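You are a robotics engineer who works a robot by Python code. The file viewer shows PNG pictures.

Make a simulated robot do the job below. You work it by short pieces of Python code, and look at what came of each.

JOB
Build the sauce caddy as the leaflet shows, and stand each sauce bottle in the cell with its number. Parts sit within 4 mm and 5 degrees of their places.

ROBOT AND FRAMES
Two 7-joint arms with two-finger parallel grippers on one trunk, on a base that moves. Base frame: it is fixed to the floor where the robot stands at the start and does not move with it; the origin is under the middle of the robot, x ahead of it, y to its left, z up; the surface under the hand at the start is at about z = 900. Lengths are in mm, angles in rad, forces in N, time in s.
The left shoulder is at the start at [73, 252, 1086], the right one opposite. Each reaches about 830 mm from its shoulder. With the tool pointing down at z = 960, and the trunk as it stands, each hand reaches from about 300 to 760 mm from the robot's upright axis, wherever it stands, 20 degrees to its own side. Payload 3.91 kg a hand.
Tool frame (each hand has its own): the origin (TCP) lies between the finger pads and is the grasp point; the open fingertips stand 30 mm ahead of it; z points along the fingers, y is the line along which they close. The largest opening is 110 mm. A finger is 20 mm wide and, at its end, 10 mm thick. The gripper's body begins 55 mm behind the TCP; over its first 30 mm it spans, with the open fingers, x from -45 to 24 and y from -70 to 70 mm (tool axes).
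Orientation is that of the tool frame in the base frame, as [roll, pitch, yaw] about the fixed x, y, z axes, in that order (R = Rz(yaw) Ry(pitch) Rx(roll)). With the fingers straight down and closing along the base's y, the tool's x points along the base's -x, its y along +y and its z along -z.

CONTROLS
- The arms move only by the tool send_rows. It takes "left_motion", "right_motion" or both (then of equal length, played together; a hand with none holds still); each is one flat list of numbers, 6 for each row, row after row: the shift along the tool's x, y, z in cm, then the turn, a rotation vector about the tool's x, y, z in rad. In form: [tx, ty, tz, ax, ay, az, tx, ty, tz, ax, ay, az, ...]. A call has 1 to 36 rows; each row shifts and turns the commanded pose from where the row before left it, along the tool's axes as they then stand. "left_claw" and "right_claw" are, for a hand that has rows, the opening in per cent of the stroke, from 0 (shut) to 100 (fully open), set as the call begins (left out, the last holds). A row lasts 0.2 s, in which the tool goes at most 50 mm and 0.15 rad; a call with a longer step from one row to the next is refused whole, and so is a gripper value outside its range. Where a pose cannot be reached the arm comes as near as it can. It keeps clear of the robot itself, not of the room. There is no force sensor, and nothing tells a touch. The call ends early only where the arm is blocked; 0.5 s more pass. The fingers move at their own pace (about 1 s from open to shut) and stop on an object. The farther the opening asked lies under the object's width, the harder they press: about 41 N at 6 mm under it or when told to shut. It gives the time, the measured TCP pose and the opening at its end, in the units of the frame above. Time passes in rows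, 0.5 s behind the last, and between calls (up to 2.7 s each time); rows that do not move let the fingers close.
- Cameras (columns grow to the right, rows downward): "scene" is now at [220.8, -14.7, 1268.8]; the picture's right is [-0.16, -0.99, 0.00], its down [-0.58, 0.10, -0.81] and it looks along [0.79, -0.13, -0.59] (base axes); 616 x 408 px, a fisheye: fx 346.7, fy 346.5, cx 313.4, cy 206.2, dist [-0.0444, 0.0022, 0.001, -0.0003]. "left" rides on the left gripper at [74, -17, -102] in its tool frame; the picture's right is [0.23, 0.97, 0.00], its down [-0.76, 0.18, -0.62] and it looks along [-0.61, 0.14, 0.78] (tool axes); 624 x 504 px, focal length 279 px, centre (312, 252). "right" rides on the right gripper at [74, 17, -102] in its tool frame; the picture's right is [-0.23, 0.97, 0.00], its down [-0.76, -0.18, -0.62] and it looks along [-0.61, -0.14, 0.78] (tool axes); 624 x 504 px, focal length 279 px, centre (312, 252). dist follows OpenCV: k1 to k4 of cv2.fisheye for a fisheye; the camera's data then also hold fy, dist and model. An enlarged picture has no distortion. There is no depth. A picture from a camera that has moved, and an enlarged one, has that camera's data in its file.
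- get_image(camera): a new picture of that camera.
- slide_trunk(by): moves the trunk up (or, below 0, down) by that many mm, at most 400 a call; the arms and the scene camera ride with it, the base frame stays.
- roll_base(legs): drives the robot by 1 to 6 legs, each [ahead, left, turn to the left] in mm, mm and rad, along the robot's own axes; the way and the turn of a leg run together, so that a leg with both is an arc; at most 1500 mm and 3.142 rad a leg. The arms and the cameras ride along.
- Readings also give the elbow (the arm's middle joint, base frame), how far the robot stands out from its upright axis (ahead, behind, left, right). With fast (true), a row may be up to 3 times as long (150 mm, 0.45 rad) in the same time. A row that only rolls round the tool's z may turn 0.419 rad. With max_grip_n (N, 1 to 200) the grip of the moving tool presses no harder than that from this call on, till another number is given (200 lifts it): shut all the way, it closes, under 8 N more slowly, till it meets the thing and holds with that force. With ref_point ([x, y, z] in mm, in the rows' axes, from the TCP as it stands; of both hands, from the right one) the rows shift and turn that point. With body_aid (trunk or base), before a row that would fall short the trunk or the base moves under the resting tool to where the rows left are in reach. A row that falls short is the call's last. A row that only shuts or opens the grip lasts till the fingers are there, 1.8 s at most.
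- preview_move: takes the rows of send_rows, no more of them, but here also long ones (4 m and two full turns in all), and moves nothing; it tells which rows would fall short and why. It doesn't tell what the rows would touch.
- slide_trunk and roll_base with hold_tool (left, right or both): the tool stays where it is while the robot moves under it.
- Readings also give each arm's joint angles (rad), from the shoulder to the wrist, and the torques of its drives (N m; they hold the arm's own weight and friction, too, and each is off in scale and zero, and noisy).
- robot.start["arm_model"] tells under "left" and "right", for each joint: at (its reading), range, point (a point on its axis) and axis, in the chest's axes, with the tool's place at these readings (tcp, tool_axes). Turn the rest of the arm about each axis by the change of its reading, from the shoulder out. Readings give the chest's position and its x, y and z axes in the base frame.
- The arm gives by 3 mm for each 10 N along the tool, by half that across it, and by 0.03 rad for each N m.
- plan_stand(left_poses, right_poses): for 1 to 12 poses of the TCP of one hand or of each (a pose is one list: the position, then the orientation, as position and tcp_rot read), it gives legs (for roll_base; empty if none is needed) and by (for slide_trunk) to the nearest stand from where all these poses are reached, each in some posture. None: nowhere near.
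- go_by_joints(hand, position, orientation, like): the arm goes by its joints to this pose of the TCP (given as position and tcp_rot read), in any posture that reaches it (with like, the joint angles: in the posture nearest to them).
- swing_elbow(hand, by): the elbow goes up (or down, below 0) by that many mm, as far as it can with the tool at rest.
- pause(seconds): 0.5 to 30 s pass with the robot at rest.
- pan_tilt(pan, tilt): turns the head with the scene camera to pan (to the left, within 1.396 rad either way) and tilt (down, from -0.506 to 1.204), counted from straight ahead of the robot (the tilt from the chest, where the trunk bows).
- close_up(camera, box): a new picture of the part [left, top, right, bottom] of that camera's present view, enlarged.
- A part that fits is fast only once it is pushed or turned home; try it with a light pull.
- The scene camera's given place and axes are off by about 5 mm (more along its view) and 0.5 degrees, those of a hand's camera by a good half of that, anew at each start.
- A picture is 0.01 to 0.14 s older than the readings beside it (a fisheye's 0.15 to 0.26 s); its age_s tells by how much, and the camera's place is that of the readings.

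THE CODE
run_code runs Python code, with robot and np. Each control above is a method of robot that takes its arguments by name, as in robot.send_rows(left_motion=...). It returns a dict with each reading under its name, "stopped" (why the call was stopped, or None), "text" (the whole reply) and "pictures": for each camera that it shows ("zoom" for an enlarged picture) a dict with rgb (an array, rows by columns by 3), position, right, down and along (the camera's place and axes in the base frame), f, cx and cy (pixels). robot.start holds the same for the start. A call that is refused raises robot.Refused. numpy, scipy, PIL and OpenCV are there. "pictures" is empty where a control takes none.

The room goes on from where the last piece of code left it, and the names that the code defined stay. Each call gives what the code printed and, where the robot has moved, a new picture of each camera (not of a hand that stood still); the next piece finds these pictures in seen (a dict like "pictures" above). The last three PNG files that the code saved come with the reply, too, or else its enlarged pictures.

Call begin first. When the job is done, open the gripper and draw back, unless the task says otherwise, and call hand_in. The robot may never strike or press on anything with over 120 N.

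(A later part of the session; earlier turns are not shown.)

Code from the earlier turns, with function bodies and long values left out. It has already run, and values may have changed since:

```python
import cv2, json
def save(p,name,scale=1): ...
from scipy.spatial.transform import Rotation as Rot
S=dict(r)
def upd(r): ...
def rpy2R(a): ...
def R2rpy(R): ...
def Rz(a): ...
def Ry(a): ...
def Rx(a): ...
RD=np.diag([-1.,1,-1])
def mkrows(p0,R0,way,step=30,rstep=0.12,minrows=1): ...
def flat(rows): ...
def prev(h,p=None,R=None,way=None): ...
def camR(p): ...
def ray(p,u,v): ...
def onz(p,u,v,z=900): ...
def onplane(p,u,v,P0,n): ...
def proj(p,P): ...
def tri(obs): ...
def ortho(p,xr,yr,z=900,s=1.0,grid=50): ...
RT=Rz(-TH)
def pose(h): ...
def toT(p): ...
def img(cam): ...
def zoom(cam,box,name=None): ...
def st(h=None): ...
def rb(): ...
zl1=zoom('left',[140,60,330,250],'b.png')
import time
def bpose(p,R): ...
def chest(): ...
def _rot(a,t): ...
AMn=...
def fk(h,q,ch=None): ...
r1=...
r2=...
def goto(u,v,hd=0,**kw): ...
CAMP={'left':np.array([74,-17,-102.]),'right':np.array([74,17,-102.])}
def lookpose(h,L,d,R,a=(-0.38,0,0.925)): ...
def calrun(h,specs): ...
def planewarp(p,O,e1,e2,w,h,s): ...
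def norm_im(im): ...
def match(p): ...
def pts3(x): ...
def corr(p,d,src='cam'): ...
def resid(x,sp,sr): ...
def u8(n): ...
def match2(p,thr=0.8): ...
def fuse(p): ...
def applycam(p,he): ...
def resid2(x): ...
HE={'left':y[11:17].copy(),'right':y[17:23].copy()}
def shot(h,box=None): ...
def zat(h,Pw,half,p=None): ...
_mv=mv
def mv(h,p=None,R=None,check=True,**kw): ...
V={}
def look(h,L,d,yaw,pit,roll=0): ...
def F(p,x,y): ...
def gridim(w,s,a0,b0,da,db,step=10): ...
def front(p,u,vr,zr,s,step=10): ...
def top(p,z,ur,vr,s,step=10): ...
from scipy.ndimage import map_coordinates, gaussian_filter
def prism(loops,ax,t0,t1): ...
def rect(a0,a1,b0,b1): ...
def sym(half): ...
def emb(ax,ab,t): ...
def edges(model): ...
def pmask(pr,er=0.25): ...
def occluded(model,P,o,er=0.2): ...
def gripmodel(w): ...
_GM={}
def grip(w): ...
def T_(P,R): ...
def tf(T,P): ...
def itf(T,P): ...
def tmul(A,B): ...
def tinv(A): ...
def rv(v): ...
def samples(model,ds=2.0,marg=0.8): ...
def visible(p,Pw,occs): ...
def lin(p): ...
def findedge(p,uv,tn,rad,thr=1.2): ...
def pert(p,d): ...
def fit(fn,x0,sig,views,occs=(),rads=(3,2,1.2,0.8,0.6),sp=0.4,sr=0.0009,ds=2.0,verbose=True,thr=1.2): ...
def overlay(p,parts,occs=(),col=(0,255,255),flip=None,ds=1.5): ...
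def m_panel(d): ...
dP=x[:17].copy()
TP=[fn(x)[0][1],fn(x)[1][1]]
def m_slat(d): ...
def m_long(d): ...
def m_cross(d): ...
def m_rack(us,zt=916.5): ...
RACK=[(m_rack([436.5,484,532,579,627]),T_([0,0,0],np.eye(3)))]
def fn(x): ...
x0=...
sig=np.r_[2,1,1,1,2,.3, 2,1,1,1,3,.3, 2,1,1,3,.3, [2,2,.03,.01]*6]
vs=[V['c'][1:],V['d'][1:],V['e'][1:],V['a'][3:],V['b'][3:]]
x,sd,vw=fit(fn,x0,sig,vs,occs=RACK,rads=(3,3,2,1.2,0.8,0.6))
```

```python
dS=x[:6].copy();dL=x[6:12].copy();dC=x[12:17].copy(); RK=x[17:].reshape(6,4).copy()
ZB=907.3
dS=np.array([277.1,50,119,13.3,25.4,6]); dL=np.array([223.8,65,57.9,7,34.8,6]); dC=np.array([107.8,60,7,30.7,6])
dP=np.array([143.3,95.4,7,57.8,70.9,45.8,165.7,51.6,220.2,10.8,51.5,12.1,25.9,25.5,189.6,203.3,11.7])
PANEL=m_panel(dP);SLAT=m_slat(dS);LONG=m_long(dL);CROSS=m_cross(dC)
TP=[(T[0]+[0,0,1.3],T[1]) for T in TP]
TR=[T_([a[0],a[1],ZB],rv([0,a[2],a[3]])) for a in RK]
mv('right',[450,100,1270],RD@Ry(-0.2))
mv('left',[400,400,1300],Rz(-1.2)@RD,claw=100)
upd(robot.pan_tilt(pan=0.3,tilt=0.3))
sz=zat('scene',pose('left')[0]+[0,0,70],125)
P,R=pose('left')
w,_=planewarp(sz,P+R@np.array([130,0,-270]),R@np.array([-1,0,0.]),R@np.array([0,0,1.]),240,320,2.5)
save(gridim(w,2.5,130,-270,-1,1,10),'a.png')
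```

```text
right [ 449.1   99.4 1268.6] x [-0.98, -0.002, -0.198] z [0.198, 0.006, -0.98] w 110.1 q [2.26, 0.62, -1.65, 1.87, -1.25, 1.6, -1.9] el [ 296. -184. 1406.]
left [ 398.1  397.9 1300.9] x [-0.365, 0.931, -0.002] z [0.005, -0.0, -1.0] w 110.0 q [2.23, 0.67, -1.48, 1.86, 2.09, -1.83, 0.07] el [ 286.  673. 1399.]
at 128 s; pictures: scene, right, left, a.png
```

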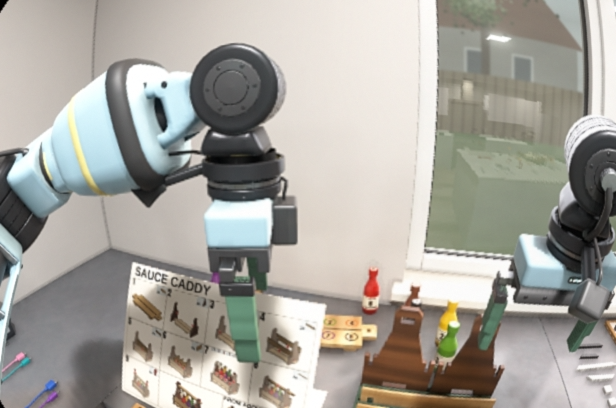

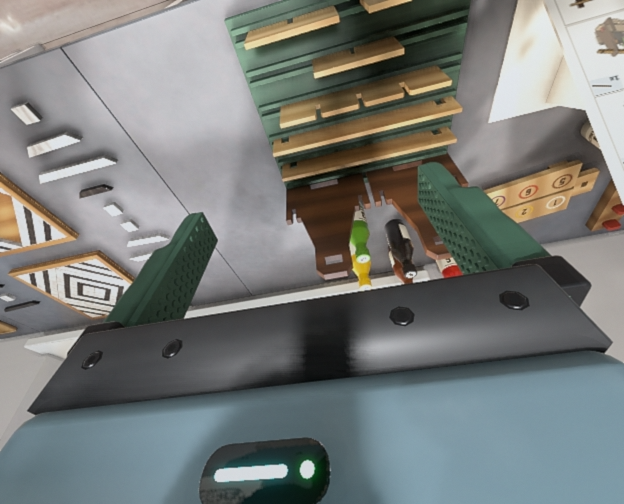

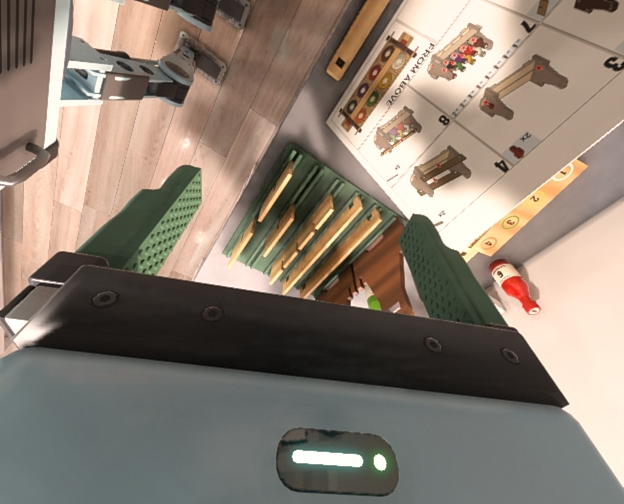

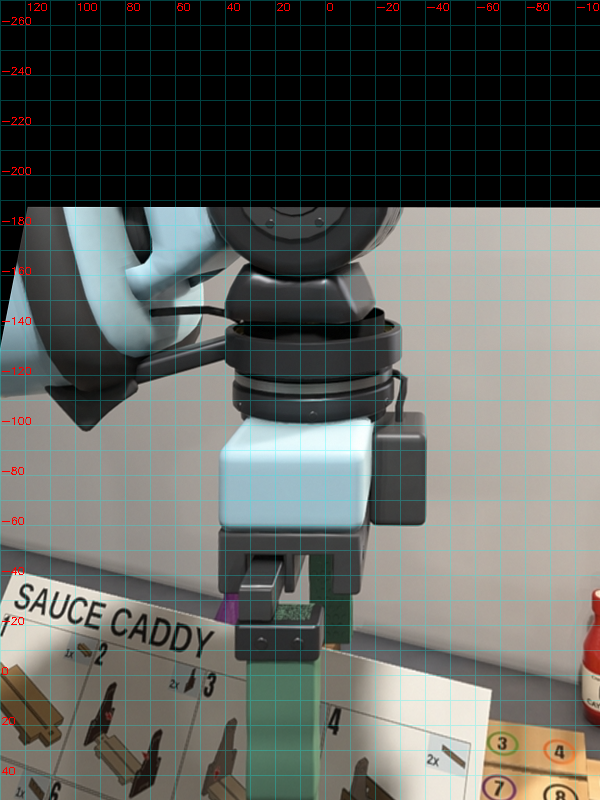

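```python
print('corner',tri([(r1,168,143),(r2,213,149)]),'hip',tri([(r1,131,102),(r2,182,113)]),'knee',tri([(r1,232,43),(r2,258,21)]),'rear',tri([(r1,27,120),(r2,114,156)]))
def ikstep(h,q,P,R,ch,it=30):
    rg=AMn[h]['rg']
    for k in range(it):
        p,Rr,pts,axs=fk(h,q,ch); e=np.r_[(P-p)/300,Rot.from_matrix(R@Rr.T).as_rotvec()]
        if np.linalg.norm(e)<1e-4: break
        J=np.vstack([np.cross(axs,p-pts).T/300,axs.T]); free=np.ones(7,bool)
        for _ in range(3):
            Jf=J*free; dq=Jf.T@np.linalg.solve(Jf@Jf.T+1e-4*np.eye(6),e); dq*=min(1,0.2/max(1e-9,np.abs(dq).max()))
            bad=((q+dq<rg[:,0])|(q+dq>rg[:,1]))&free
            if not bad.any(): break
            free&=~bad
        q=np.clip(q+dq,rg[:,0],rg[:,1])
    return q,np.linalg.norm(e)
def boxpts(lo,hi,d=8):
    g=[np.linspace(a,b,max(2,int((b-a)/d)+2)) for a,b in zip(lo,hi)]; X=np.stack(np.meshgrid(*g,indexing='ij'),-1).reshape(-1,3)
    return X[((X==np.array(lo))|(X==np.array(hi))).any(1)]
def modelpts(model,T,d=5):
    out=[]
    for pr in model:
        m,lo,hi,k=pmask(pr); j,i=np.nonzero(m[::d*k,::d*k]); ab=np.c_[lo[0]+i*d,lo[1]+j*d]
        out+=[emb(pr['ax'],ab,pr['t'][0]),emb(pr['ax'],ab,pr['t'][1])] if len(ab) else []
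    A,B=edges(model); out+=[a+(b-a)*np.linspace(0,1,int(np.linalg.norm(b-a)/3)+2)[:,None] for a,b in zip(A,B)]
    return tf(T,np.vstack(out))
BPROF=[(0,22.5),(90,22.5),(125,11),(133,11),(134,13),(152,13)]
def bottlepts(u,v,z0=901):
    zs=np.arange(0,153,6.); r=np.interp(zs,*zip(*BPROF)); a=np.linspace(0,6.283,20)[:-1]
    return np.vstack([np.stack([u+r[:,None]*np.cos(a),v+r[:,None]*np.sin(a),z0+zs[:,None]+0*a],-1).reshape(-1,3),[[u,v,z0+152]]])
OB={}
t=np.linspace(0,1,40)[:,None,None]; vv=np.linspace(380,822,56)[None,:,None]
OB['leaflet']=(np.array([440,0,900])*(1-t)+np.array([603,0,1176])*t+vv*np.array([0,1,0])).reshape(-1,3)
OB['table']=boxpts([393,-900,899],[1030,1300,901],15)
OB['wall']=boxpts([1022,300,900],[1024,1300,1500],15)
OB['sill']=boxpts([985,-900,930],[1100,310,975],12); OB['window']=boxpts([1050,-900,975],[1052,310,1500],15)
OB['panelR']=modelpts(PANEL,TP[0]);OB['panelL']=modelpts(PANEL,TP[1])
for nm,m,T in zip(['slatB','slatF','long','crossM','crossR','crossL'],[SLAT,SLAT,LONG,CROSS,CROSS,CROSS],TR): OB[nm]=modelpts(m,T)
OB['rack']=boxpts([415,15,900],[705,320,917])
BT={1:(690,560),4:(700,690),7:(865,775),8:(845,220),5:(920,225),2:(860,130),3:(770,130),6:(990,360)}
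for k,(u,v) in BT.items(): OB['b%d'%k]=bottlepts(u,v)
OB['holder']=boxpts([770,655,900],[975,730,925])
def gboxes(h,w):
    cy=CAMP[h][1]
    return {'finger':[([-11,w/2,0],[11,w/2+11,31]),([-11,-w/2-11,0],[11,-w/2,31]),([-13,w/2,-55],[13,w/2+19,0]),([-13,-w/2-19,-55],[13,-w/2,0])],
            'body':[([-25,-74,-110],[25,74,-54]),([-46,-45,-108],[-24,45,-60]),([-38,-38,-165],[38,38,-108])],'cam':[([25,cy-27,-145],[108,cy+27,-105]),([55,cy-27,-105],[108,cy+27,-78])]}
def segd(X,a,b):
    d=b-a; t=np.clip((X-a)@d/(d@d),0,1); return np.linalg.norm(X-a-t[:,None]*d,axis=1)
def clear(h,q,w,ch=None,ign=(),held=None):
    P,R,pts,_=fk(h,q,ch); res={}
    for nm,X in OB.items():
        if nm in ign: continue
        X=X[(np.abs(X-(P+pts[3])/2)<450).all(1)]
        if len(X)==0: continue
        res[nm,'upper']=segd(X,pts[1],pts[3]).min()-68; res[nm,'fore']=segd(X,pts[3],pts[5]).min()-62
        X=X[(np.abs(X-P)<330).all(1)]
        if len(X)==0: continue
        Y=(X-P)@R
        for part,bs in gboxes(h,w).items():
            res[nm,part]=min(np.linalg.norm(np.maximum(np.maximum(np.array(lo)-Y,Y-np.array(hi)),0),axis=1).min() for lo,hi in bs)
        if held is not None: res[nm,'held']=np.linalg.norm(np.maximum(np.maximum(np.array(held[0])-Y,Y-np.array(held[1])),0),axis=1).min()
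    return res
HELD={'left':None,'right':None}
def sim(h,way,w=None,ign=(),q=None,ch=None,show=30,start=None,pr=True):
    ch=ch or chest(); q=np.array(S[h+'_joint angles']) if q is None else np.array(q); w=S[h+'_width'] if w is None else w
    p,R=fk(h,q,ch)[:2]; worst={}; emax=0
    for p1,R1 in way:
        p1=np.array(p1,float); R1=R if R1 is None else R1; v=Rot.from_matrix(R.T@R1).as_rotvec(); n=max(1,int(np.ceil(np.linalg.norm(p1-p)/20)),int(np.ceil(np.linalg.norm(v)/0.1)))
        for k in range(1,n+1):
            q,e=ikstep(h,q,p+(p1-p)*k/n,R@rv(v*k/n),ch); emax=max(emax,e)
            for kk,d in clear(h,q,w,ch,ign,HELD[h]).items(): worst[kk]=min(worst.get(kk,1e9),d)
        p,R=p1,R1
    near={k[0]+'/'+k[1]:round(float(d)) for k,d in sorted(worst.items(),key=lambda t:t[1]) if d<(show if k[1] not in('fore','upper') else show+25)}
    if pr: print('sim',h,'err',round(emax,3),'q',q.round(2).tolist(),'el',fk(h,q,ch)[2][3].round(),near)
    return q,emax,worst
sim('right',[([600,130,1200],RD)]);
mv('left',[300,620,1300],Rz(-0.3)@RD)
mv('right',[400,0,1290],RD@Ry(-0.2))
upd(robot.pan_tilt(pan=-0.1,tilt=0.62))
goto(220,260); st()
```

```text
corner (array([ 62.74, 445.89, 988.32]), array([1.7, 1.7])) hip (array([-91.43, 381.99, 800.61]), array([2.9, 2.9])) knee (array([ 53.02, 417.25, 479.47]), array([1., 1.])) rear (array([-199.63,  396.08,  948.06]), array([0.8, 0.8]))
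sim right err 0.0 q [2.04, 0.24, -1.75, 1.04, -1.25, 1.65, -2.36] el [ 364.  -66. 1357.] {}
left [ 299.3  616.7 1300.9] x [-0.954, 0.299, 0.004] z [-0.005, -0.002, -1.0] w 110.0 q [2.74, 1.34, -1.92, 2.1, 2.14, -2.01, 0.55] el [ 103.  801. 1346.]
right [ 400.1   -0.6 1290.3] x [-0.979, -0.005, -0.203] z [0.203, 0.002, -0.979] w 110.1 q [2.35, 0.93, -1.62, 2.05, -1.19, 1.72, -1.99] el [ 225. -263. 1392.]
robot uv [ 36.9 233.4] head 0.01 chest [  26.  235. 1261.] out [390.0, 280.0, 640.0, 565.0] trunk [-511.0, 4.0]
robot uv [228.3 258.7] head -0.006 chest [ 211.  261. 1262.] out [391.0, 280.0, 640.0, 565.0] trunk [-512.0, 2.0]
left [ 490.7  640.6 1299.8] x [-0.951, 0.308, 0.002] z [-0.003, -0.003, -1.0] w 110.0 q [2.74, 1.34, -1.92, 2.1, 2.14, -2.01, 0.55] el [ 294.  827. 1343.]
right [ 583.5   22.3 1290.1] x [-0.98, 0.014, -0.2] z [0.2, -0.004, -0.98] w 110.1 q [2.35, 0.93, -1.62, 2.05, -1.19, 1.72, -1.98] el [ 408. -243. 1390.]
at 136 s; pictures: scene, right, left
```

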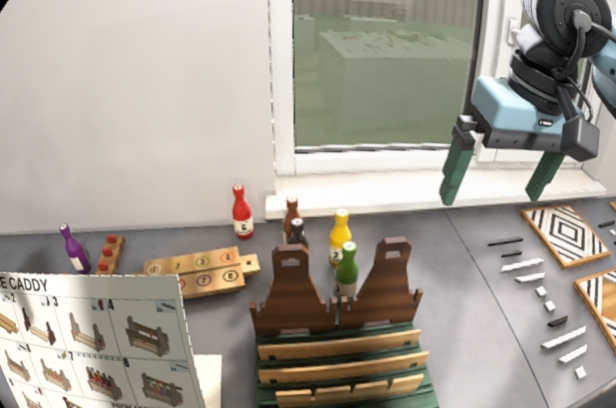

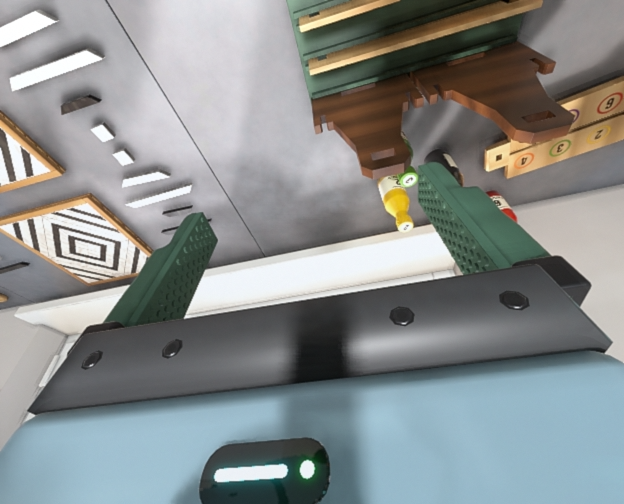

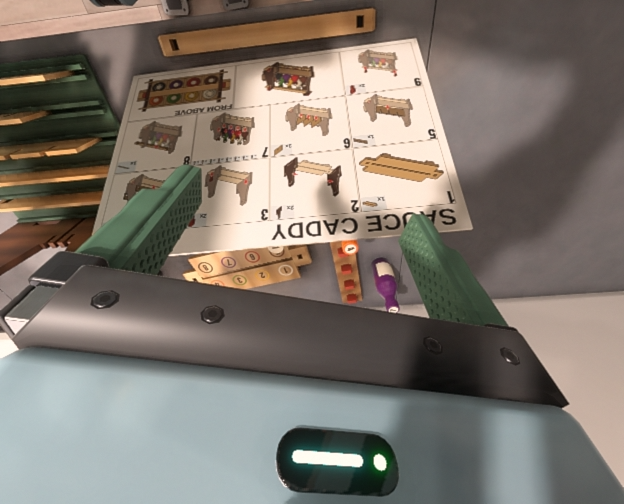

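```python
def go(h,way,w=None,ign=(),lim=4,alim=15,dry=False,**kw):
    if isinstance(way,tuple): way=[way]
    ww=w if w is not None else (max(S[h+'_width'],kw['claw']*1.1) if kw.get('claw') is not None else None)
    q,e,worst=sim(h,way,ww,ign,pr=False)
    bad={k:round(float(d)) for k,d in worst.items() if d<(alim if k[1] in('fore','upper') else lim)}
    if bad: raise RuntimeError('clearance %s'%bad)
    near={k[0]+'/'+k[1]:round(float(d)) for k,d in worst.items() if d<(45 if k[1] in('fore','upper') else 15)}
    if near: print('near',near)
    if dry: print(prev(h,way=way)); return
    return mv(h,way=way,**kw)
go('right',([730,130,1240],RD@Ry(-0.05)))
p=shot('right'); V['f']=[p,zat('right',[820,170,1000],120,p)]
go('right',([770,260,1230],Rz(0.7)@RD@Ry(-0.1)))
p=shot('right'); V['g']=[p,zat('right',[850,370,925],70,p),zat('right',[820,530,925],70,p),zat('right',[870,220,1000],120,p)]
save(np.hstack([V['f'][1]['rgb'][::-1,::-1],V['g'][1]['rgb'][::-1,::-1]]),'a.png')
```

```text
right [ 729.3  133.5 1239.5] x [-0.999, -0.001, -0.05] z [0.05, -0.003, -0.999] w 110.1 q [2.11, 0.41, -1.69, 1.36, -1.25, 1.67, -2.2] el [ 520.  -97. 1382.]
right [ 771.9  258.3 1232.4] x [-0.762, -0.64, -0.101] z [0.076, 0.067, -0.995] w 110.1 q [2.02, 0.03, -1.6, 0.92, -1.32, 1.64, -2.94] el [ 548.   25. 1361.]
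at 139 s; pictures: scene, right, a.png
```

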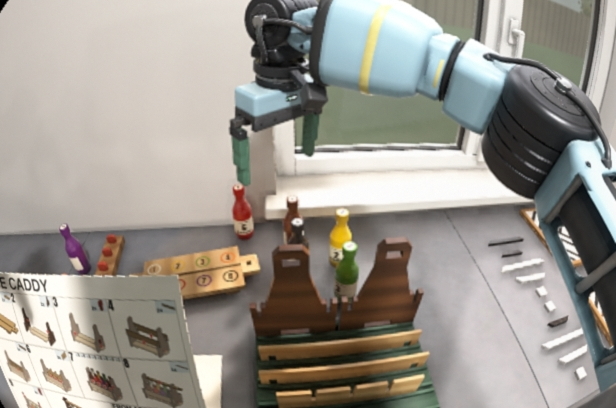

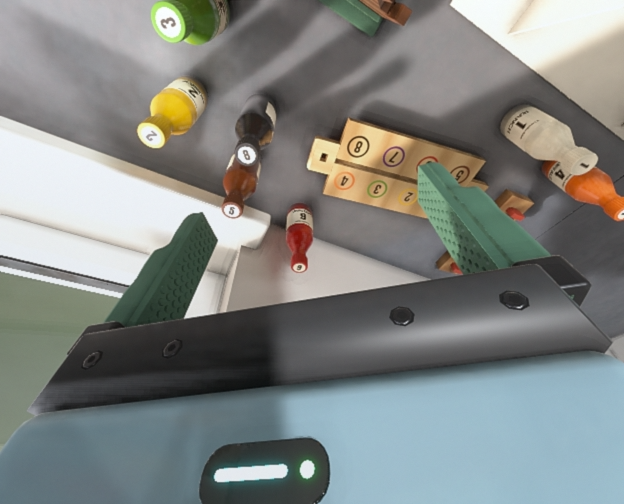

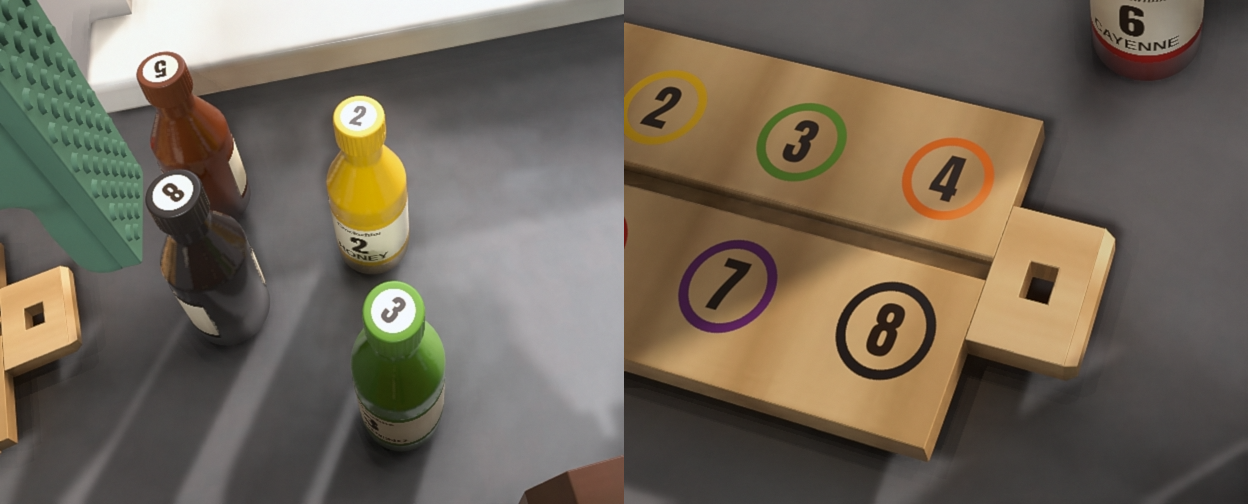

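```python
def m_base(d):
    Li,W,zt,gw,gd,tw,Lt,hc,hl,hw,tz=d
    ms=[prism([sym([(W/2,zt-12),(W/2,zt),(gw/2,zt),(gw/2,zt-gd)])],(0,2,1),-Li/2,Li/2)]
    for sg in(-1,1):
        ms.append(prism([[(-tw/2,sg*Li/2),(tw/2,sg*Li/2),(tw/2,sg*(Lt/2-4)),(tw/2-2,sg*Lt/2),(-tw/2+2,sg*Lt/2),(-tw/2,sg*(Lt/2-4))],rect(-hw/2,hw/2,sg*hc-hl/2,sg*hc+hl/2)],(0,1,2),tz-12,tz))
    return ms
dB=np.array([226,120,25,7,5,50,300,130,10,13,25.])
def fn(x): return [(m_base(x[:11]),T_([x[11],x[12],901.3],Rz(x[13])),lambda P:np.abs(P[:,1])<146)]
zl1=applycam(dict(zl1,hand='left',tcp=(np.array([621.9,574.9,1304.4]),RT@rpy2R([-3.138,0.13,2.631])),w=110),HE['left']) if 'tool' not in zl1 else zl1
print(onz(V['g'][1],*F(V['g'][1],1042,282)[1:],926),onz(zl1,492,293,926),onz(zl1,122,276,926))
```

```text
[856.19 331.29 926.  ] [803.84 589.29 926.  ] [853.11 334.3  926.  ]
at 139 s; pictures: none, as the robot has not moved
```

```python
x0=np.r_[dB,829,461,0.195]; sig=np.r_[2,3,1.5,1,1,1,2,1.5,1,1,1.5,3,3,.03]
x,sd,vw=fit(fn,x0,sig,[V['g'][1:3],[V['f'][1]],[zl1]],rads=(4,3,2,1.2,0.8,0.6))
print(x,sd)
save(np.hstack([overlay(vw[0][0],fn(x)),overlay(vw[2][0],fn(x))]),'a.png')
def capdisc(p,u,v,z=1053,half=28,dbg=False):
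    s=5; w,_=planewarp(p,np.array([u+half,v+half,z],float),np.array([0,-1.,0]),np.array([-1.,0,0]),2*half,2*half,s)
    g=cv2.GaussianBlur(w.astype(np.float32),(0,0),1.2); gx=np.stack([cv2.Sobel(g[...,c],cv2.CV_32F,1,0) for c in range(3)],-1); gy=np.stack([cv2.Sobel(g[...,c],cv2.CV_32F,0,1) for c in range(3)],-1)
    best=None; a=np.linspace(0,2*np.pi,61)[:-1]; n=w.shape[0]
    for r in(8.6,9.0,9.4):
        acc=0
        for t in a:
            e=np.sqrt(np.clip(-(gx[...,2]*np.cos(t)+gy[...,2]*np.sin(t)),0,150))
            acc=acc+cv2.warpAffine(e,np.float32([[1,0,-r*s*np.cos(t)],[0,1,-r*s*np.sin(t)]]),(n,n))
        j,i=np.unravel_index(acc.argmax(),acc.shape)
        if best is None or acc.max()>best[0]: best=(acc.max(),r,np.array([u+half-j/s,v+half-i/s,z]))
    return best[2],best[1],best[0]/60
for k in(2,3,8,5):
    ob=[]
    for p in(V['f'][1],V['g'][3]):
        c,r_,sc=capdisc(p,*BT[k]); ob.append((p,*proj(p,c))); print(k,c,r_,round(sc,1))
    print('  ',tri(ob))
```

```text
fit: n 1130 of 1152 inl(<.25mm) 0.77 med 0.093 cam shifts 0.47
[224.82 121.28  23.54   8.33   6.25  49.65 300.   130.13  10.14  13.05  23.55 830.21 460.4    0.19] [0.28 0.18 0.6  0.09 0.18 0.1  2.   0.17 0.12 0.15 0.61 0.41 0.35 0.  ]
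2 [ 856.8  136.4 1053. ] 8.6 10.7
2 [ 860.  139. 1053.] 8.6 12.2
   (array([ 867.03,  135.43, 1039.87]), array([0.7, 0.7]))
3 [ 762.4  139.  1053. ] 8.6 12.2
3 [ 796.   148.6 1053. ] 8.6 2.4
   (array([802.89, 134.54, 989.08]), array([15.1, 15.1]))
8 [ 835.2  222.8 1053. ] 8.6 12.2
8 [ 838.2  225.6 1053. ] 8.6 12.2
   (array([ 844.69,  226.12, 1039.17]), array([0.6, 0.6]))
5 [ 908.4  228.6 1053. ] 8.6 12.2
5 [ 911.6  231.4 1053. ] 8.6 12.2
   (array([ 921.41,  232.18, 1039.49]), array([0.7, 0.7]))
at 139 s; pictures: a.png
```

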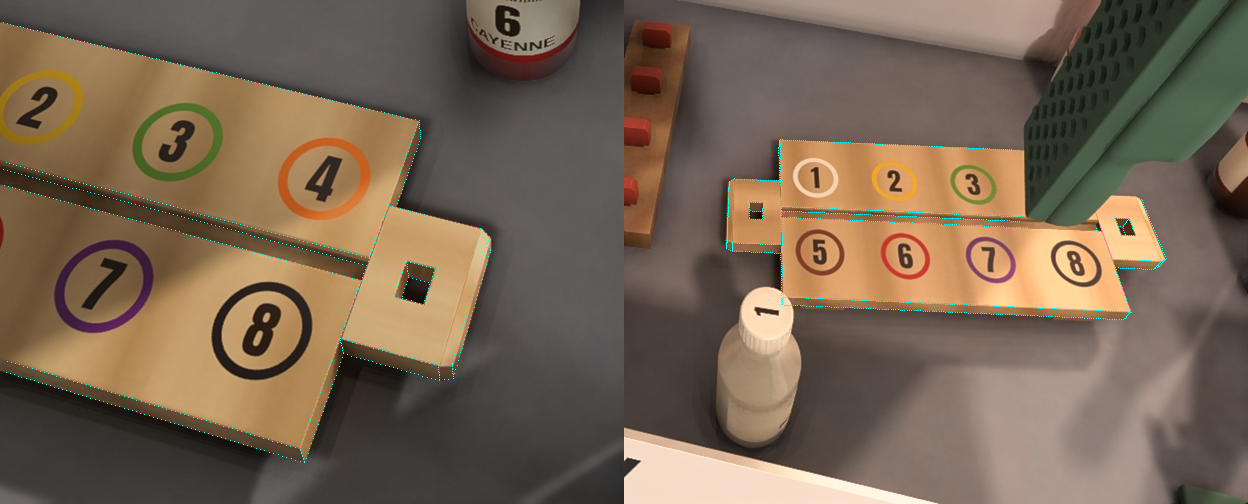

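```python
dB=np.array([225.2,121.3,25,8.2,6,49.8,300,130.1,10.1,13.05,25.]); BASE=m_base(dB); TB=T_([830.2,460.4,900],Rz(x[13])); print(x[13])
BPROF=[(0,22.5),(85,22.5),(115,11),(123,11),(124,13),(140,13)]
def bottlepts(u,v,z0=900):
    zs=np.arange(0,141,5.); r=np.interp(zs,*zip(*BPROF)); a=np.linspace(0,6.283,20)[:-1]
    return np.vstack([np.stack([u+r[:,None]*np.cos(a),v+r[:,None]*np.sin(a),z0+zs[:,None]+0*a],-1).reshape(-1,3),[[u,v,z0+140]]])
def setb(k,u,v,z0=900): BT[k]=(u,v); OB['b%d'%k]=bottlepts(u,v,z0)
for k,uv in {2:(867,135.4),3:(768.5,138.5),8:(844.7,226),5:(921.4,232)}.items(): setb(k,*uv)
for k in(1,4,7,6): setb(k,*BT[k])
OB['base']=modelpts(BASE,TB)
def tool(h): return shot(h)['tool']
def fine(h,P,R,tol=0.5,rtol=0.003,n=2,**kw):
    for i in range(n):
        p0,R0=tool(h); e=np.array(P)-p0; a=Rot.from_matrix(R0.T@R).as_rotvec()
        if np.abs(e).max()<tol and np.abs(a).max()<rtol: break
        if np.linalg.norm(e)>8 or np.linalg.norm(a)>0.08: raise RuntimeError('fine: off by %s %s'%(e,a))
        upd(robot.send_rows(**{h+'_motion':[float(t) for t in np.r_[R0.T@e/10,a]]+[0.]*6},**kw))
    p0,R0=tool(h); print('fine err',(p0-P).round(2),(Rot.from_matrix(R0@R.T).as_rotvec()*1000).round(1))
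    return p0,R0
def capfind(h,k,z=1040,half=22):
    p=zat(h,[*BT[k],z],45); c,r_,sc=capdisc(p,*BT[k],z=z,half=half); print('cap',k,c,r_,round(sc,1)); return c,p
go('right',[([760,140,1240],RD),([768,139,1150],RD)],claw=55)
c,p=capfind('right',3)
```

```text
0.19461959339167487
right [ 767.4  139.8 1148.9] x [-1.0, -0.002, 0.0] z [0.0, -0.003, -1.0] w 60.5 q [1.96, 0.34, -1.76, 1.22, -1.31, 1.56, -2.28] el [ 544.  -74. 1335.]
cap 3 [ 767.5  138.3 1040. ] 9.0 12.2
at 142 s; pictures: scene, right, 250_zoom.png
```

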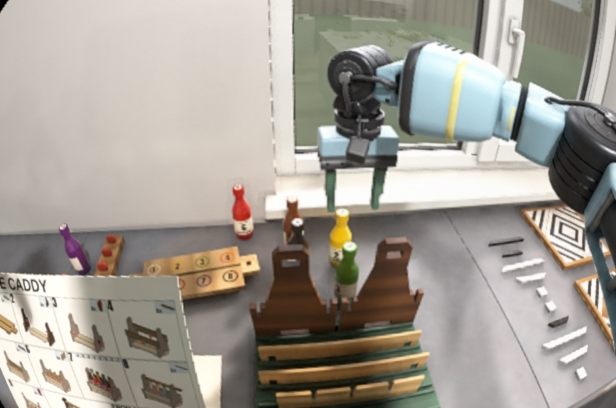

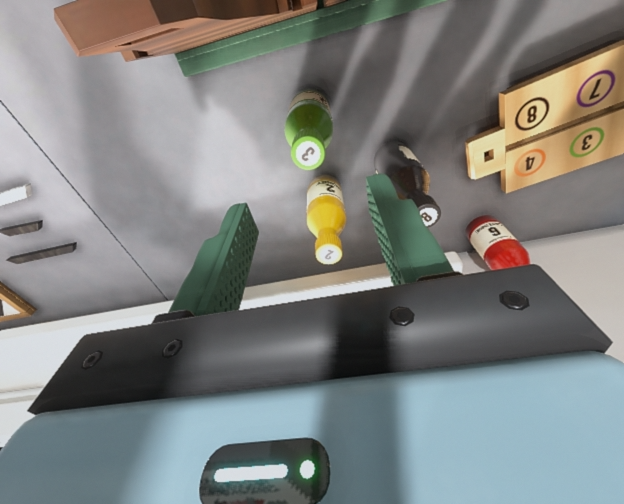

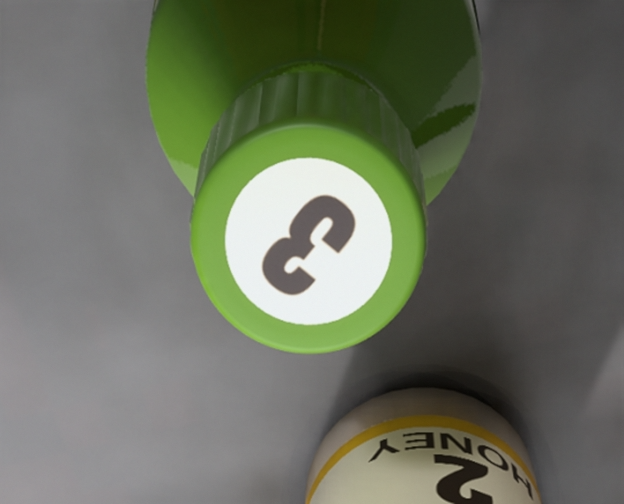

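```python
def claw(h,pc,n=None,rows=3):
    kw={} if n is None else dict(max_grip_n=n)
    upd(robot.send_rows(**{h+'_motion':[0.]*6*rows,h+'_claw':pc},**kw)); print(h,'width',S[h+'_width'])
setb(3,c[0],c[1]); G=np.array([c[0],c[1],1052])
go('right',(G+[0,0,40],RD)); fine('right',G+[0,0,40],RD)
go('right',(G,RD),step=15); fine('right',G,RD,tol=0.7)
claw('right',0,25)
P0=tool('right')[0]; print(P0)
del OB['b3']; HELD['right']=([-23,-23,10],[23,23,150])
go('right',(G+[0,0,60],RD),step=15,lim=0)
```

```text
right [ 766.2  137.8 1090.4] x [-1.0, 0.007, -0.001] z [0.001, 0.006, -1.0] w 60.5 q [1.88, 0.36, -1.78, 1.26, -1.37, 1.47, -2.26] el [ 551.  -82. 1303.]
fine err [-0.29  0.53  0.19] [-4.  -1.4  2.6]
right [ 767.5  139.3 1051.6] x [-1.0, 0.008, 0.0] z [0.0, 0.003, -1.0] w 60.5 q [1.81, 0.34, -1.8, 1.25, -1.41, 1.41, -2.26] el [ 553.  -78. 1285.]
fine err [ 1.04  0.93 -0.9 ] [-5.6  0.   2. ]
right width 24.6
[ 768.59  139.52 1051.18]
near {'table/held': 15}
right [ 766.6  137.8 1113.8] x [-1.0, -0.003, 0.0] z [-0.0, 0.003, -1.0] w 24.6 q [1.91, 0.35, -1.78, 1.26, -1.35, 1.5, -2.27] el [ 544.  -81. 1317.]
at 150 s; pictures: scene, right
```

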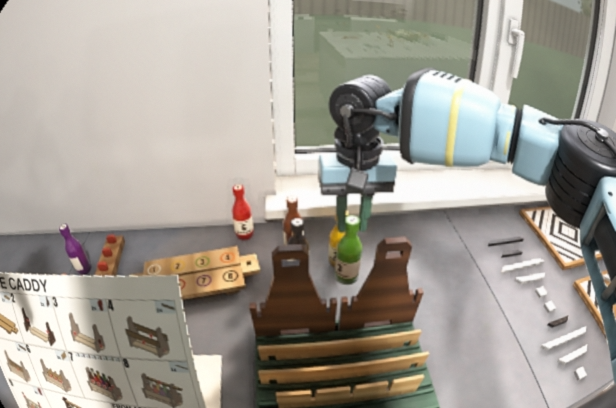

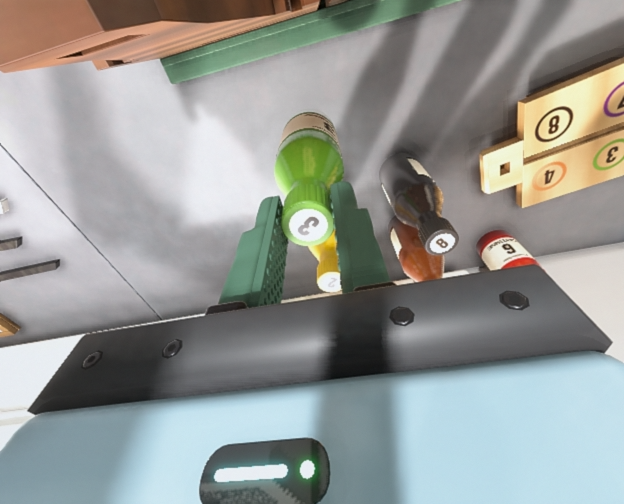

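```python
def setdown(h,k,u,v,zg=1051.5,R=RD,up=70,op=55):
    go(h,([u,v,zg+12],R),step=15,ign=('table',)); 
    p0,R0=tool(h); print(p0.round(1))
    _mv(h,pose(h)[0]+[0,0,zg-0.8-p0[2]],R,step=4)
    p0=tool(h)[0]; claw(h,op); HELD[h]=None; setb(k,p0[0],p0[1])
    go(h,([u,v,zg+up],R),step=20)
go('right',[([770,-130,1115],RD),([480,-140,1115],RD)])
setdown('right',3,480,-140)
```

```text
right [ 477.3 -141.4 1114.7] x [-1.0, 0.007, -0.002] z [0.002, -0.007, -1.0] w 24.6 q [2.02, 1.64, -1.7, 2.38, -1.45, 1.72, -2.39] el [ 236. -324. 1257.]
right [ 482.2 -137.8 1064.5] x [-1.0, -0.003, 0.0] z [-0.0, 0.007, -1.0] w 24.6 q [1.9, 1.64, -1.79, 2.39, -1.59, 1.57, -2.4] el [ 236. -324. 1255.]
[ 481.8 -137.9 1064.1]
right [ 480.5 -136.  1050.5] x [-1.0, -0.0, -0.002] z [0.002, -0.002, -1.0] w 24.6 q [1.87, 1.64, -1.81, 2.39, -1.63, 1.54, -2.39] el [ 239. -325. 1253.]
right width 60.7
right [ 480.9 -141.1 1123.6] x [-1.0, -0.003, 0.005] z [-0.005, 0.002, -1.0] w 60.7 q [1.97, 1.63, -1.63, 2.37, -1.42, 1.73, -2.4] el [ 239. -325. 1259.]
at 159 s; pictures: scene, right
```

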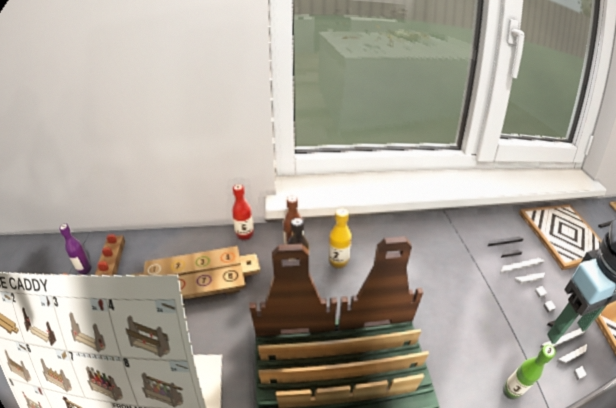

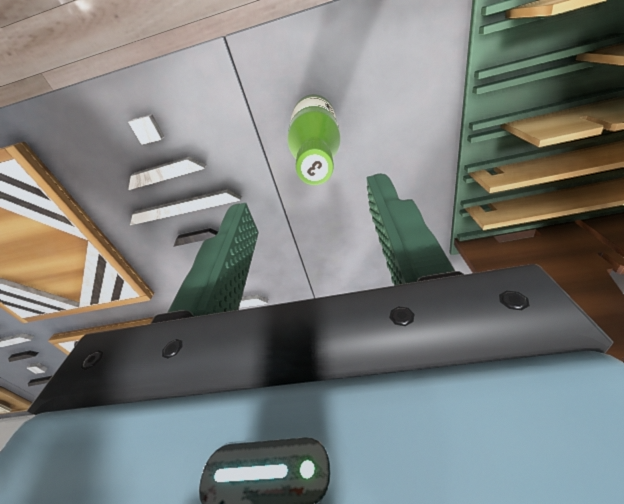

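```python
go('right',[([480,-140,1170],RD),([480,130,1120],RD)])
RP=[(m,T,lambda P:P[:,2]>13) for m,T in zip([SLAT,SLAT,LONG,CROSS,CROSS,CROSS],TR)]
def truepose(h,parts,box=(126,0,498,300)):
    p=shot(h,box)
    x,sd,vw=fit(lambda x:parts,[0],[1],[[p]],occs=RACK,rads=(2,1,0.6),sp=3,sr=0.01,ds=4,verbose=False)
    return vw[0][0]['tool'],p['tool'],p['tcp']
t0=time.time()
T0,F0,_=truepose('right',RP[:4]); print(time.time()-t0,T0[0],F0[0]); cmd=np.zeros(3)
for d in [(0,0,0),(0,0,0),(1,0,0),(1,0,0),(1,0,0),(-1,0,0),(-1,0,0),(-1,0,0),(0,1,0),(0,1,0),(0,-1,0),(0,-1,0),(0,0,-2),(0,0,-2),(0,0,-10),(0,0,-10),(0,0,24)]:
    upd(robot.send_rows(right_motion=[float(t) for t in np.r_[RD.T@np.array(d)/10,0,0,0]])); cmd+=d
    T1,F1,C1=truepose('right',RP[:4])
    print(d,'true-cmd',T1[0]-T0[0]-cmd,(Rot.from_matrix(T1[1]@T0[1].T).as_rotvec()*1000).round(1),'fused-true',F1[0]-T1[0],'chest',S['chest position'])
```

```text
right [ 478.8  129.9 1119. ] x [-1.0, 0.008, -0.003] z [0.003, -0.002, -1.0] w 60.7 q [1.97, 0.68, -1.65, 2.42, -1.36, 1.48, -1.41] el [ 496. -180. 1329.]
0.6887669563293457 [ 479.19  130.41 1118.39] [ 478.57  129.94 1118.44]
(0, 0, 0) true-cmd [-0.03  0.5   0.93] [ 0.8 -0.9  1.2] fused-true [-0.6  -0.97  0.94] chest [310.7, 126.4, 1261.1]
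(0, 0, 0) true-cmd [-0.05  0.43  0.9 ] [ 0.7 -1.   1.3] fused-true [-0.63 -0.81  0.97] chest [310.7, 126.5, 1261.1]
(1, 0, 0) true-cmd [0.55 1.27 0.34] [ 0.3 -0.2  0.9] fused-true [-0.22 -0.58 -0.25] chest [310.8, 126.5, 1261.1]
(1, 0, 0) true-cmd [0.45 1.26 0.54] [ 0.5 -1.1  1.9] fused-true [-0.19 -0.35  0.57] chest [310.7, 126.5, 1261.1]
(1, 0, 0) true-cmd [ 0.4   1.07 -0.58] [ 0.3 -0.6  1.6] fused-true [-0.1  -0.15 -0.39] chest [310.7, 126.5, 1261.1]
(-1, 0, 0) true-cmd [ 0.63  1.08 -0.69] [ 0.7 -0.7  0.6] fused-true [ 0.14 -0.68  0.47] chest [310.7, 126.5, 1261.1]
(-1, 0, 0) true-cmd [ 1.61  1.1  -0.61] [ 1.  -0.6  1.3] fused-true [ 0.14 -0.64  0.43] chest [310.7, 126.5, 1261.1]
(-1, 0, 0) true-cmd [ 1.45  0.43 -0.67] [ 0.3 -0.8  0.8] fused-true [ 0.21 -1.25 -0.68] chest [310.7, 126.5, 1261.1]
(0, 1, 0) true-cmd [ 1.54  0.22 -0.59] [ 0.7 -0.9  1.3] fused-true [ 0.22 -0.87  0.31] chest [310.8, 126.5, 1261.1]
(0, 1, 0) true-cmd [ 1.64  0.65 -0.57] [ 0.8 -0.9  1.3] fused-true [-0.57 -0.08  0.72] chest [310.8, 126.5, 1261.1]
(0, -1, 0) true-cmd [ 0.56  0.98 -0.63] [ 0.9 -0.5  1.2] fused-true [-1.17 -0.46  0.02] chest [310.7, 126.5, 1261.1]
(0, -1, 0) true-cmd [ 1.41  0.88 -0.43] [ 0.9 -1.   1.4] fused-true [ 0.02 -1.16  0.16] chest [310.8, 126.5, 1261.1]
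(0, 0, -2) true-cmd [ 1.58  0.67 -0.64] [ 0.9 -0.9  1. ] fused-true [-0.69 -1.51  0.26] chest [310.8, 126.5, 1261.1]
(0, 0, -2) true-cmd [ 1.66  0.7  -0.11] [ 0.9 -1.1  1.1] fused-true [ 0.14 -0.38 -0.6 ] chest [310.7, 126.4, 1261.1]
(0, 0, -10) true-cmd [ 1.14 -0.11 -0.21] [ 1.  -0.4  1.3] fused-true [-0.79 -1.07  0.16] chest [310.8, 126.4, 1261.1]
(0, 0, -10) true-cmd [ 0.91  0.07 -0.87] [0.1 0.3 1.6] fused-true [-0.02 -0.44  0.42] chest [310.9, 126.3, 1261.1]
(0, 0, 24) true-cmd [ 0.24  0.51 -0.51] [ 0.3 -0.4  0. ] fused-true [-0.19 -0.14 -0.6 ] chest [310.7, 126.2, 1260.5]
at 170 s; pictures: scene, right, 314_zoom.png, 316_zoom.png, 318_zoom.png
```

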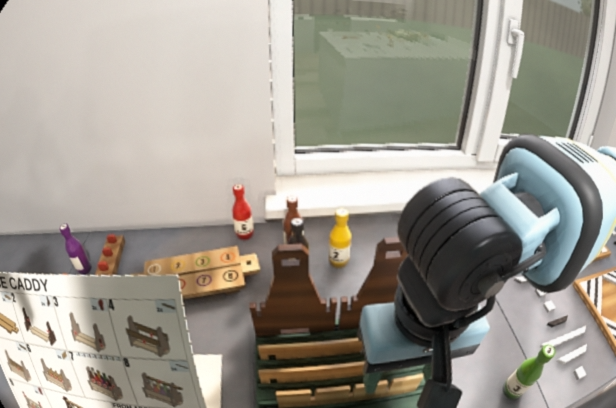

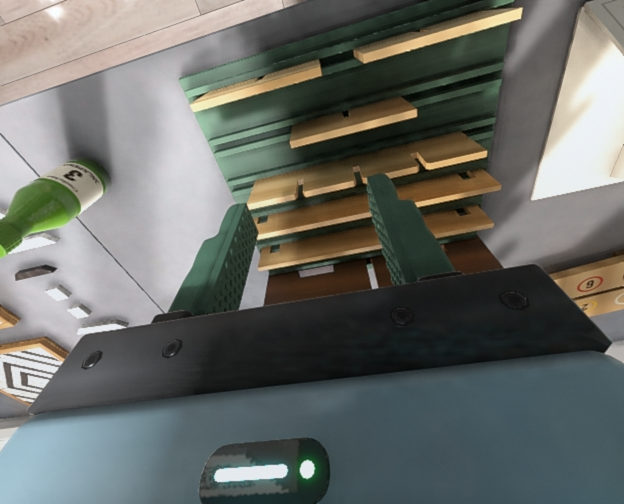

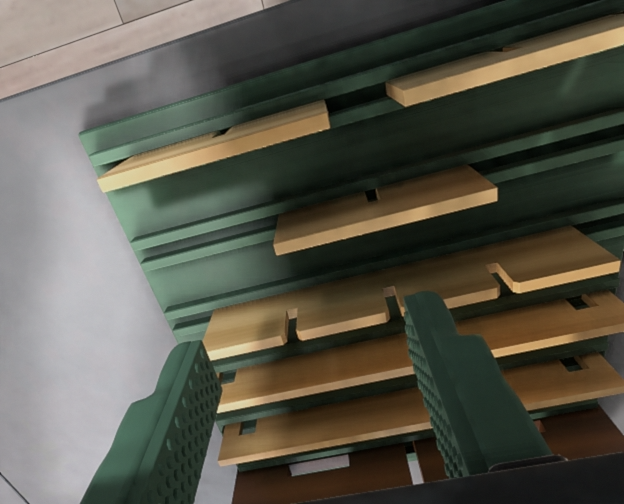

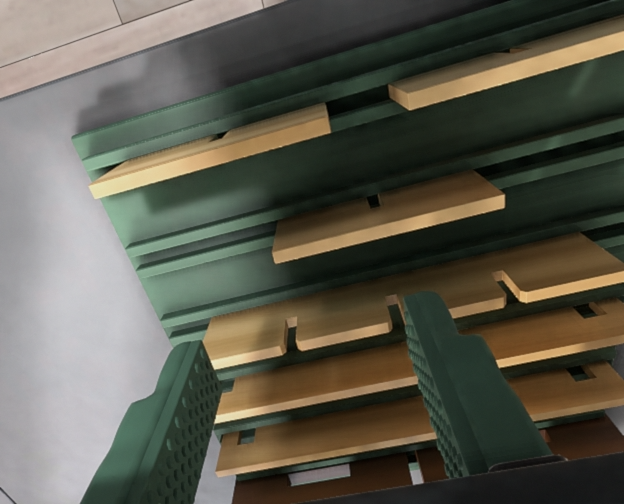

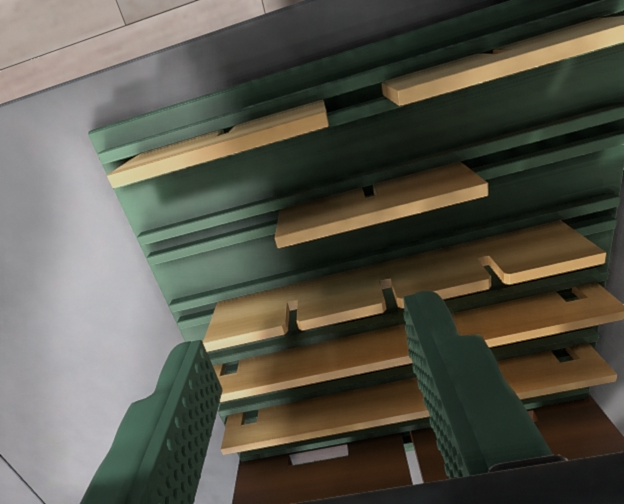

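```python
CMD={h:pose(h) for h in('left','right')}
def sync(h=None):
    for hh in([h] if h else('left','right')): CMD[hh]=tool(hh)
def blend(h,k=0.4):
    p,R=tool(h); P,C=CMD[h]; e=p-P; a=Rot.from_matrix(C.T@R).as_rotvec()
    if np.linalg.norm(e)>6 or np.linalg.norm(a)>0.04: print('BIG deviation',e,a); return
    CMD[h]=(P+k*e,C@rv(k*a))
def _mv(h,p=None,R=None,claw=None,step=30,rstep=0.12,way=None,quiet=False,learn=0.4,**kw):
    p0,R0=CMD[h]
    if way is None: way=[(p0 if p is None else p,R0 if R is None else R)]
    rows=mkrows(p0,R0,way,step,rstep)+[[0]*6]*2
    for i in range(0,len(rows),36):
        a={h+'_motion':flat(rows[i:i+36])}
        if claw is not None: a[h+'_claw']=claw
        a.update(kw); r=upd(robot.send_rows(**a))
        if r.get('stopped') or 'out of reach' in r['text']:
            print([l for l in r['text'].split('\n') if 'reach' in l or 'stop' in l.lower()]); sync(h); st(h); raise RuntimeError('move fell short')
    Rl=[w[1] for w in way if w[1] is not None]
    CMD[h]=(np.array(way[-1][0],float),Rl[-1] if Rl else R0)
    pm,Rm=tool(h); e=pm-CMD[h][0]; a=Rot.from_matrix(Rm@CMD[h][1].T).as_rotvec()
    if learn: blend(h,learn)
    if not quiet: print(h,'at',pm.round(1),'err',e.round(1),(a*1000).round(0),'w',S[h+'_width'],'q',np.round(S[h+'_joint angles'],2).tolist(),'el',(RT@np.array(S[h+'_elbow'])).round(0))
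    return e,a
def fine(h,P,R,tol=0.6,rtol=0.004,n=3,**kw):
    for i in range(n):
        p0,R0=tool(h); e=p0-P; a=Rot.from_matrix(R0@R.T).as_rotvec()
        if np.abs(e).max()<tol and np.abs(a).max()<rtol: break
        _mv(h,P,R,quiet=True,learn=0.5,**kw)
    p0,R0=tool(h); print('fine err',(p0-P).round(2),(Rot.from_matrix(R0@R.T).as_rotvec()*1000).round(1))
    return p0,R0
_goto=goto
def goto(u,v,hd=0,**kw): _goto(u,v,hd,**kw); upd(robot.pause(seconds=0.6)); sync()
def mute(): save(np.zeros((8,8,3),np.uint8),'m.png')
sync()
go('right',[([480,100,1220],RD),([740,100,1230],RD)])
goto(232,330,0.3)
Rb=Rz(0.0)@RD
go('right',[([867,135,1220],Rb),([867,135,1140],Rb)])
c,p=capfind('right',2); mute()
```

```text
right at [ 742.2  100.  1232.3] err [2.2 0.  2.3] [3. 2. 4.] w 60.7 q [2.02, 0.45, -1.59, 1.29, -1.32, 1.76, -2.28] el [ 525. -109. 1357.]
robot uv [228.2 258.7] head -0.006 chest [ 209.  261. 1262.] out [570.0, 280.0, 640.0, 438.0] trunk [-512.0, 2.0]
robot uv [227.3 331.8] head 0.302 chest [ 215.  327. 1261.] out [571.0, 280.0, 640.0, 437.0] trunk [-512.0, 2.0]
right at [ 866.5  136.1 1138.7] err [-0.5  1.1 -1.3] [ 3. -4.  2.] w 60.7 q [1.88, 0.79, -1.67, 1.19, -1.46, 1.64, -2.44] el [ 611.  -39. 1304.]
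cap 2 [ 867.8  135.4 1040. ] 9.0 12.2
at 179 s; pictures: scene, right, left, m.png
```

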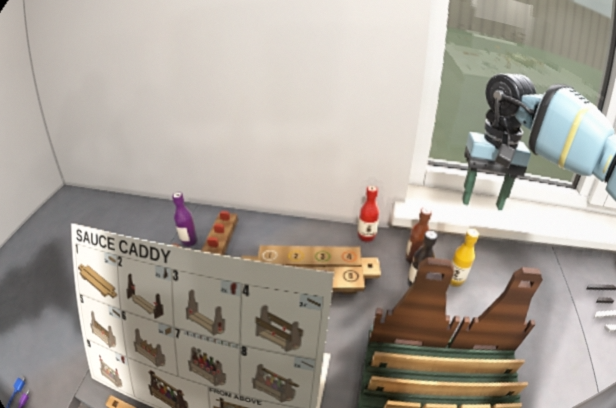

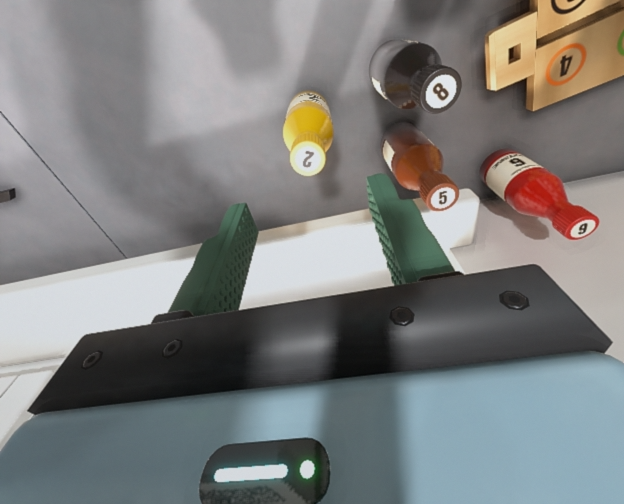

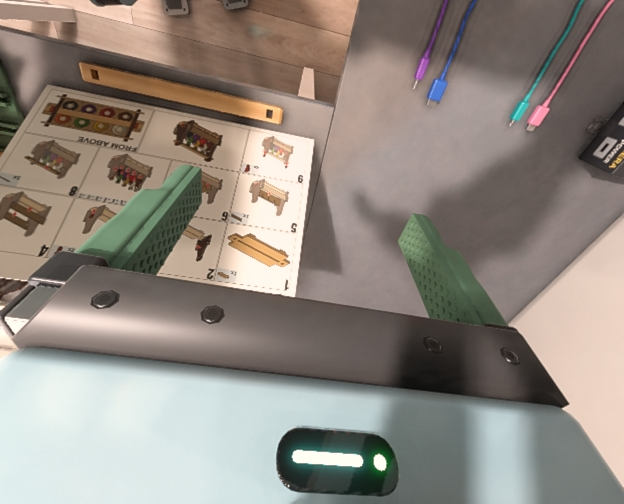

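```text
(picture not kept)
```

```python
def pickb(h,k,c,R=RD,up=60,zg=1052,**kw):
    setb(k,c[0],c[1]); G=np.array([c[0],c[1],zg])
    go(h,(G+[0,0,35],R),quiet=True,**kw); fine(h,G+[0,0,35],R,n=1)
    go(h,(G,R),step=12,**kw)
    claw(h,0,25); P0=tool(h)[0]; print('grasp at',P0)
    assert 22<S[h+'_width']<28
    del OB['b%d'%k]; HELD[h]=([-23,-23,10],[23,23,zg-900-2])
    go(h,(G+[0,0,up],R),step=15,ign=('table',),**kw)
    return P0[2]
def setdown(h,k,u,v,zg=1051.5,R=RD,up=70,op=55):
    go(h,([u,v,zg+12],R),step=15,ign=('table',),quiet=True)
    _mv(h,[u,v,zg-0.8],R,step=4,learn=0)
    p0=tool(h)[0]; claw(h,op); HELD[h]=None; setb(k,p0[0],p0[1])
    go(h,([u,v,zg+up],R),step=20)
zg=pickb('right',2,c)
go('right',[([800,-100,1115],RD),([565,-145,1115],RD)])
setdown('right',2,565,-145,zg)
go('right',[([700,-100,1200],RD),([845,226,1200],RD),([845,226,1140],RD)])
c,p=capfind('right',8); mute()
```

```text
fine err [0.57 0.98 0.38] [2.1 5.3 2.5]
right at [ 869.4  135.8 1052.1] err [1.6 0.4 0.1] [2. 5. 1.] w 60.7 q [1.74, 0.79, -1.69, 1.19, -1.51, 1.5, -2.45] el [ 615.  -40. 1264.]
right width 24.8
grasp at [ 868.62  135.24 1051.65]
right at [ 867.5  135.2 1113. ] err [-0.3 -0.2  1. ] [-4. -1.  1.] w 24.8 q [1.84, 0.79, -1.69, 1.2, -1.48, 1.6, -2.44] el [ 612.  -37. 1292.]
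right at [ 564.  -141.2 1115. ] err [-1.   3.8  0. ] [-3. -1.  1.] w 24.8 q [1.82, 2.05, -1.49, 2.18, -1.51, 1.76, -2.71] el [ 279. -239. 1246.]
right at [ 564.7 -143.8 1051.5] err [-0.3  1.2  0.6] [-4.  1.  2.] w 24.8 q [1.75, 2.07, -1.66, 2.18, -1.62, 1.55, -2.73] el [ 273. -240. 1251.]
right width 60.5
right at [ 565.3 -143.9 1120.8] err [ 0.3  1.1 -0.9] [5. 3. 2.] w 60.5 q [1.81, 2.05, -1.46, 2.16, -1.49, 1.78, -2.72] el [ 280. -240. 1247.]
right at [ 846.3  226.1 1140.8] err [1.3 0.1 0.8] [-3.  1. -7.] w 60.5 q [1.78, 0.64, -1.47, 1.23, -1.56, 1.73, -2.25] el [ 635.    8. 1284.]
cap 8 [ 845.1  226.4 1040. ] 9.0 12.2
at 200 s; pictures: scene, right, m.png
```

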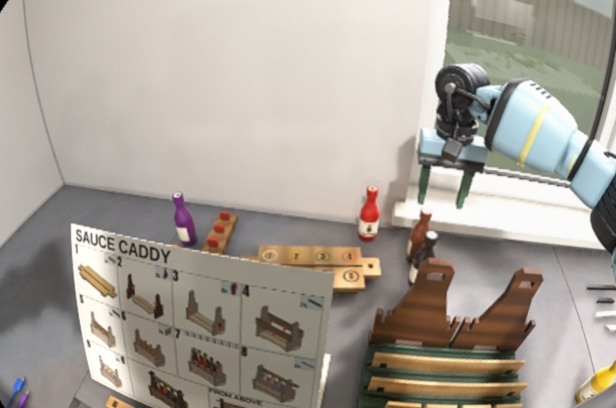

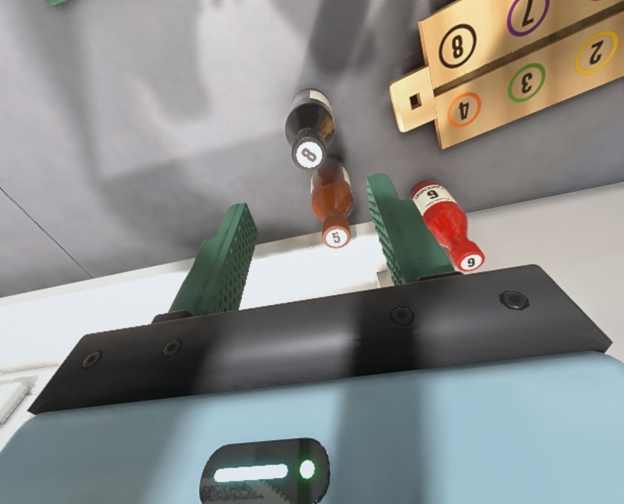

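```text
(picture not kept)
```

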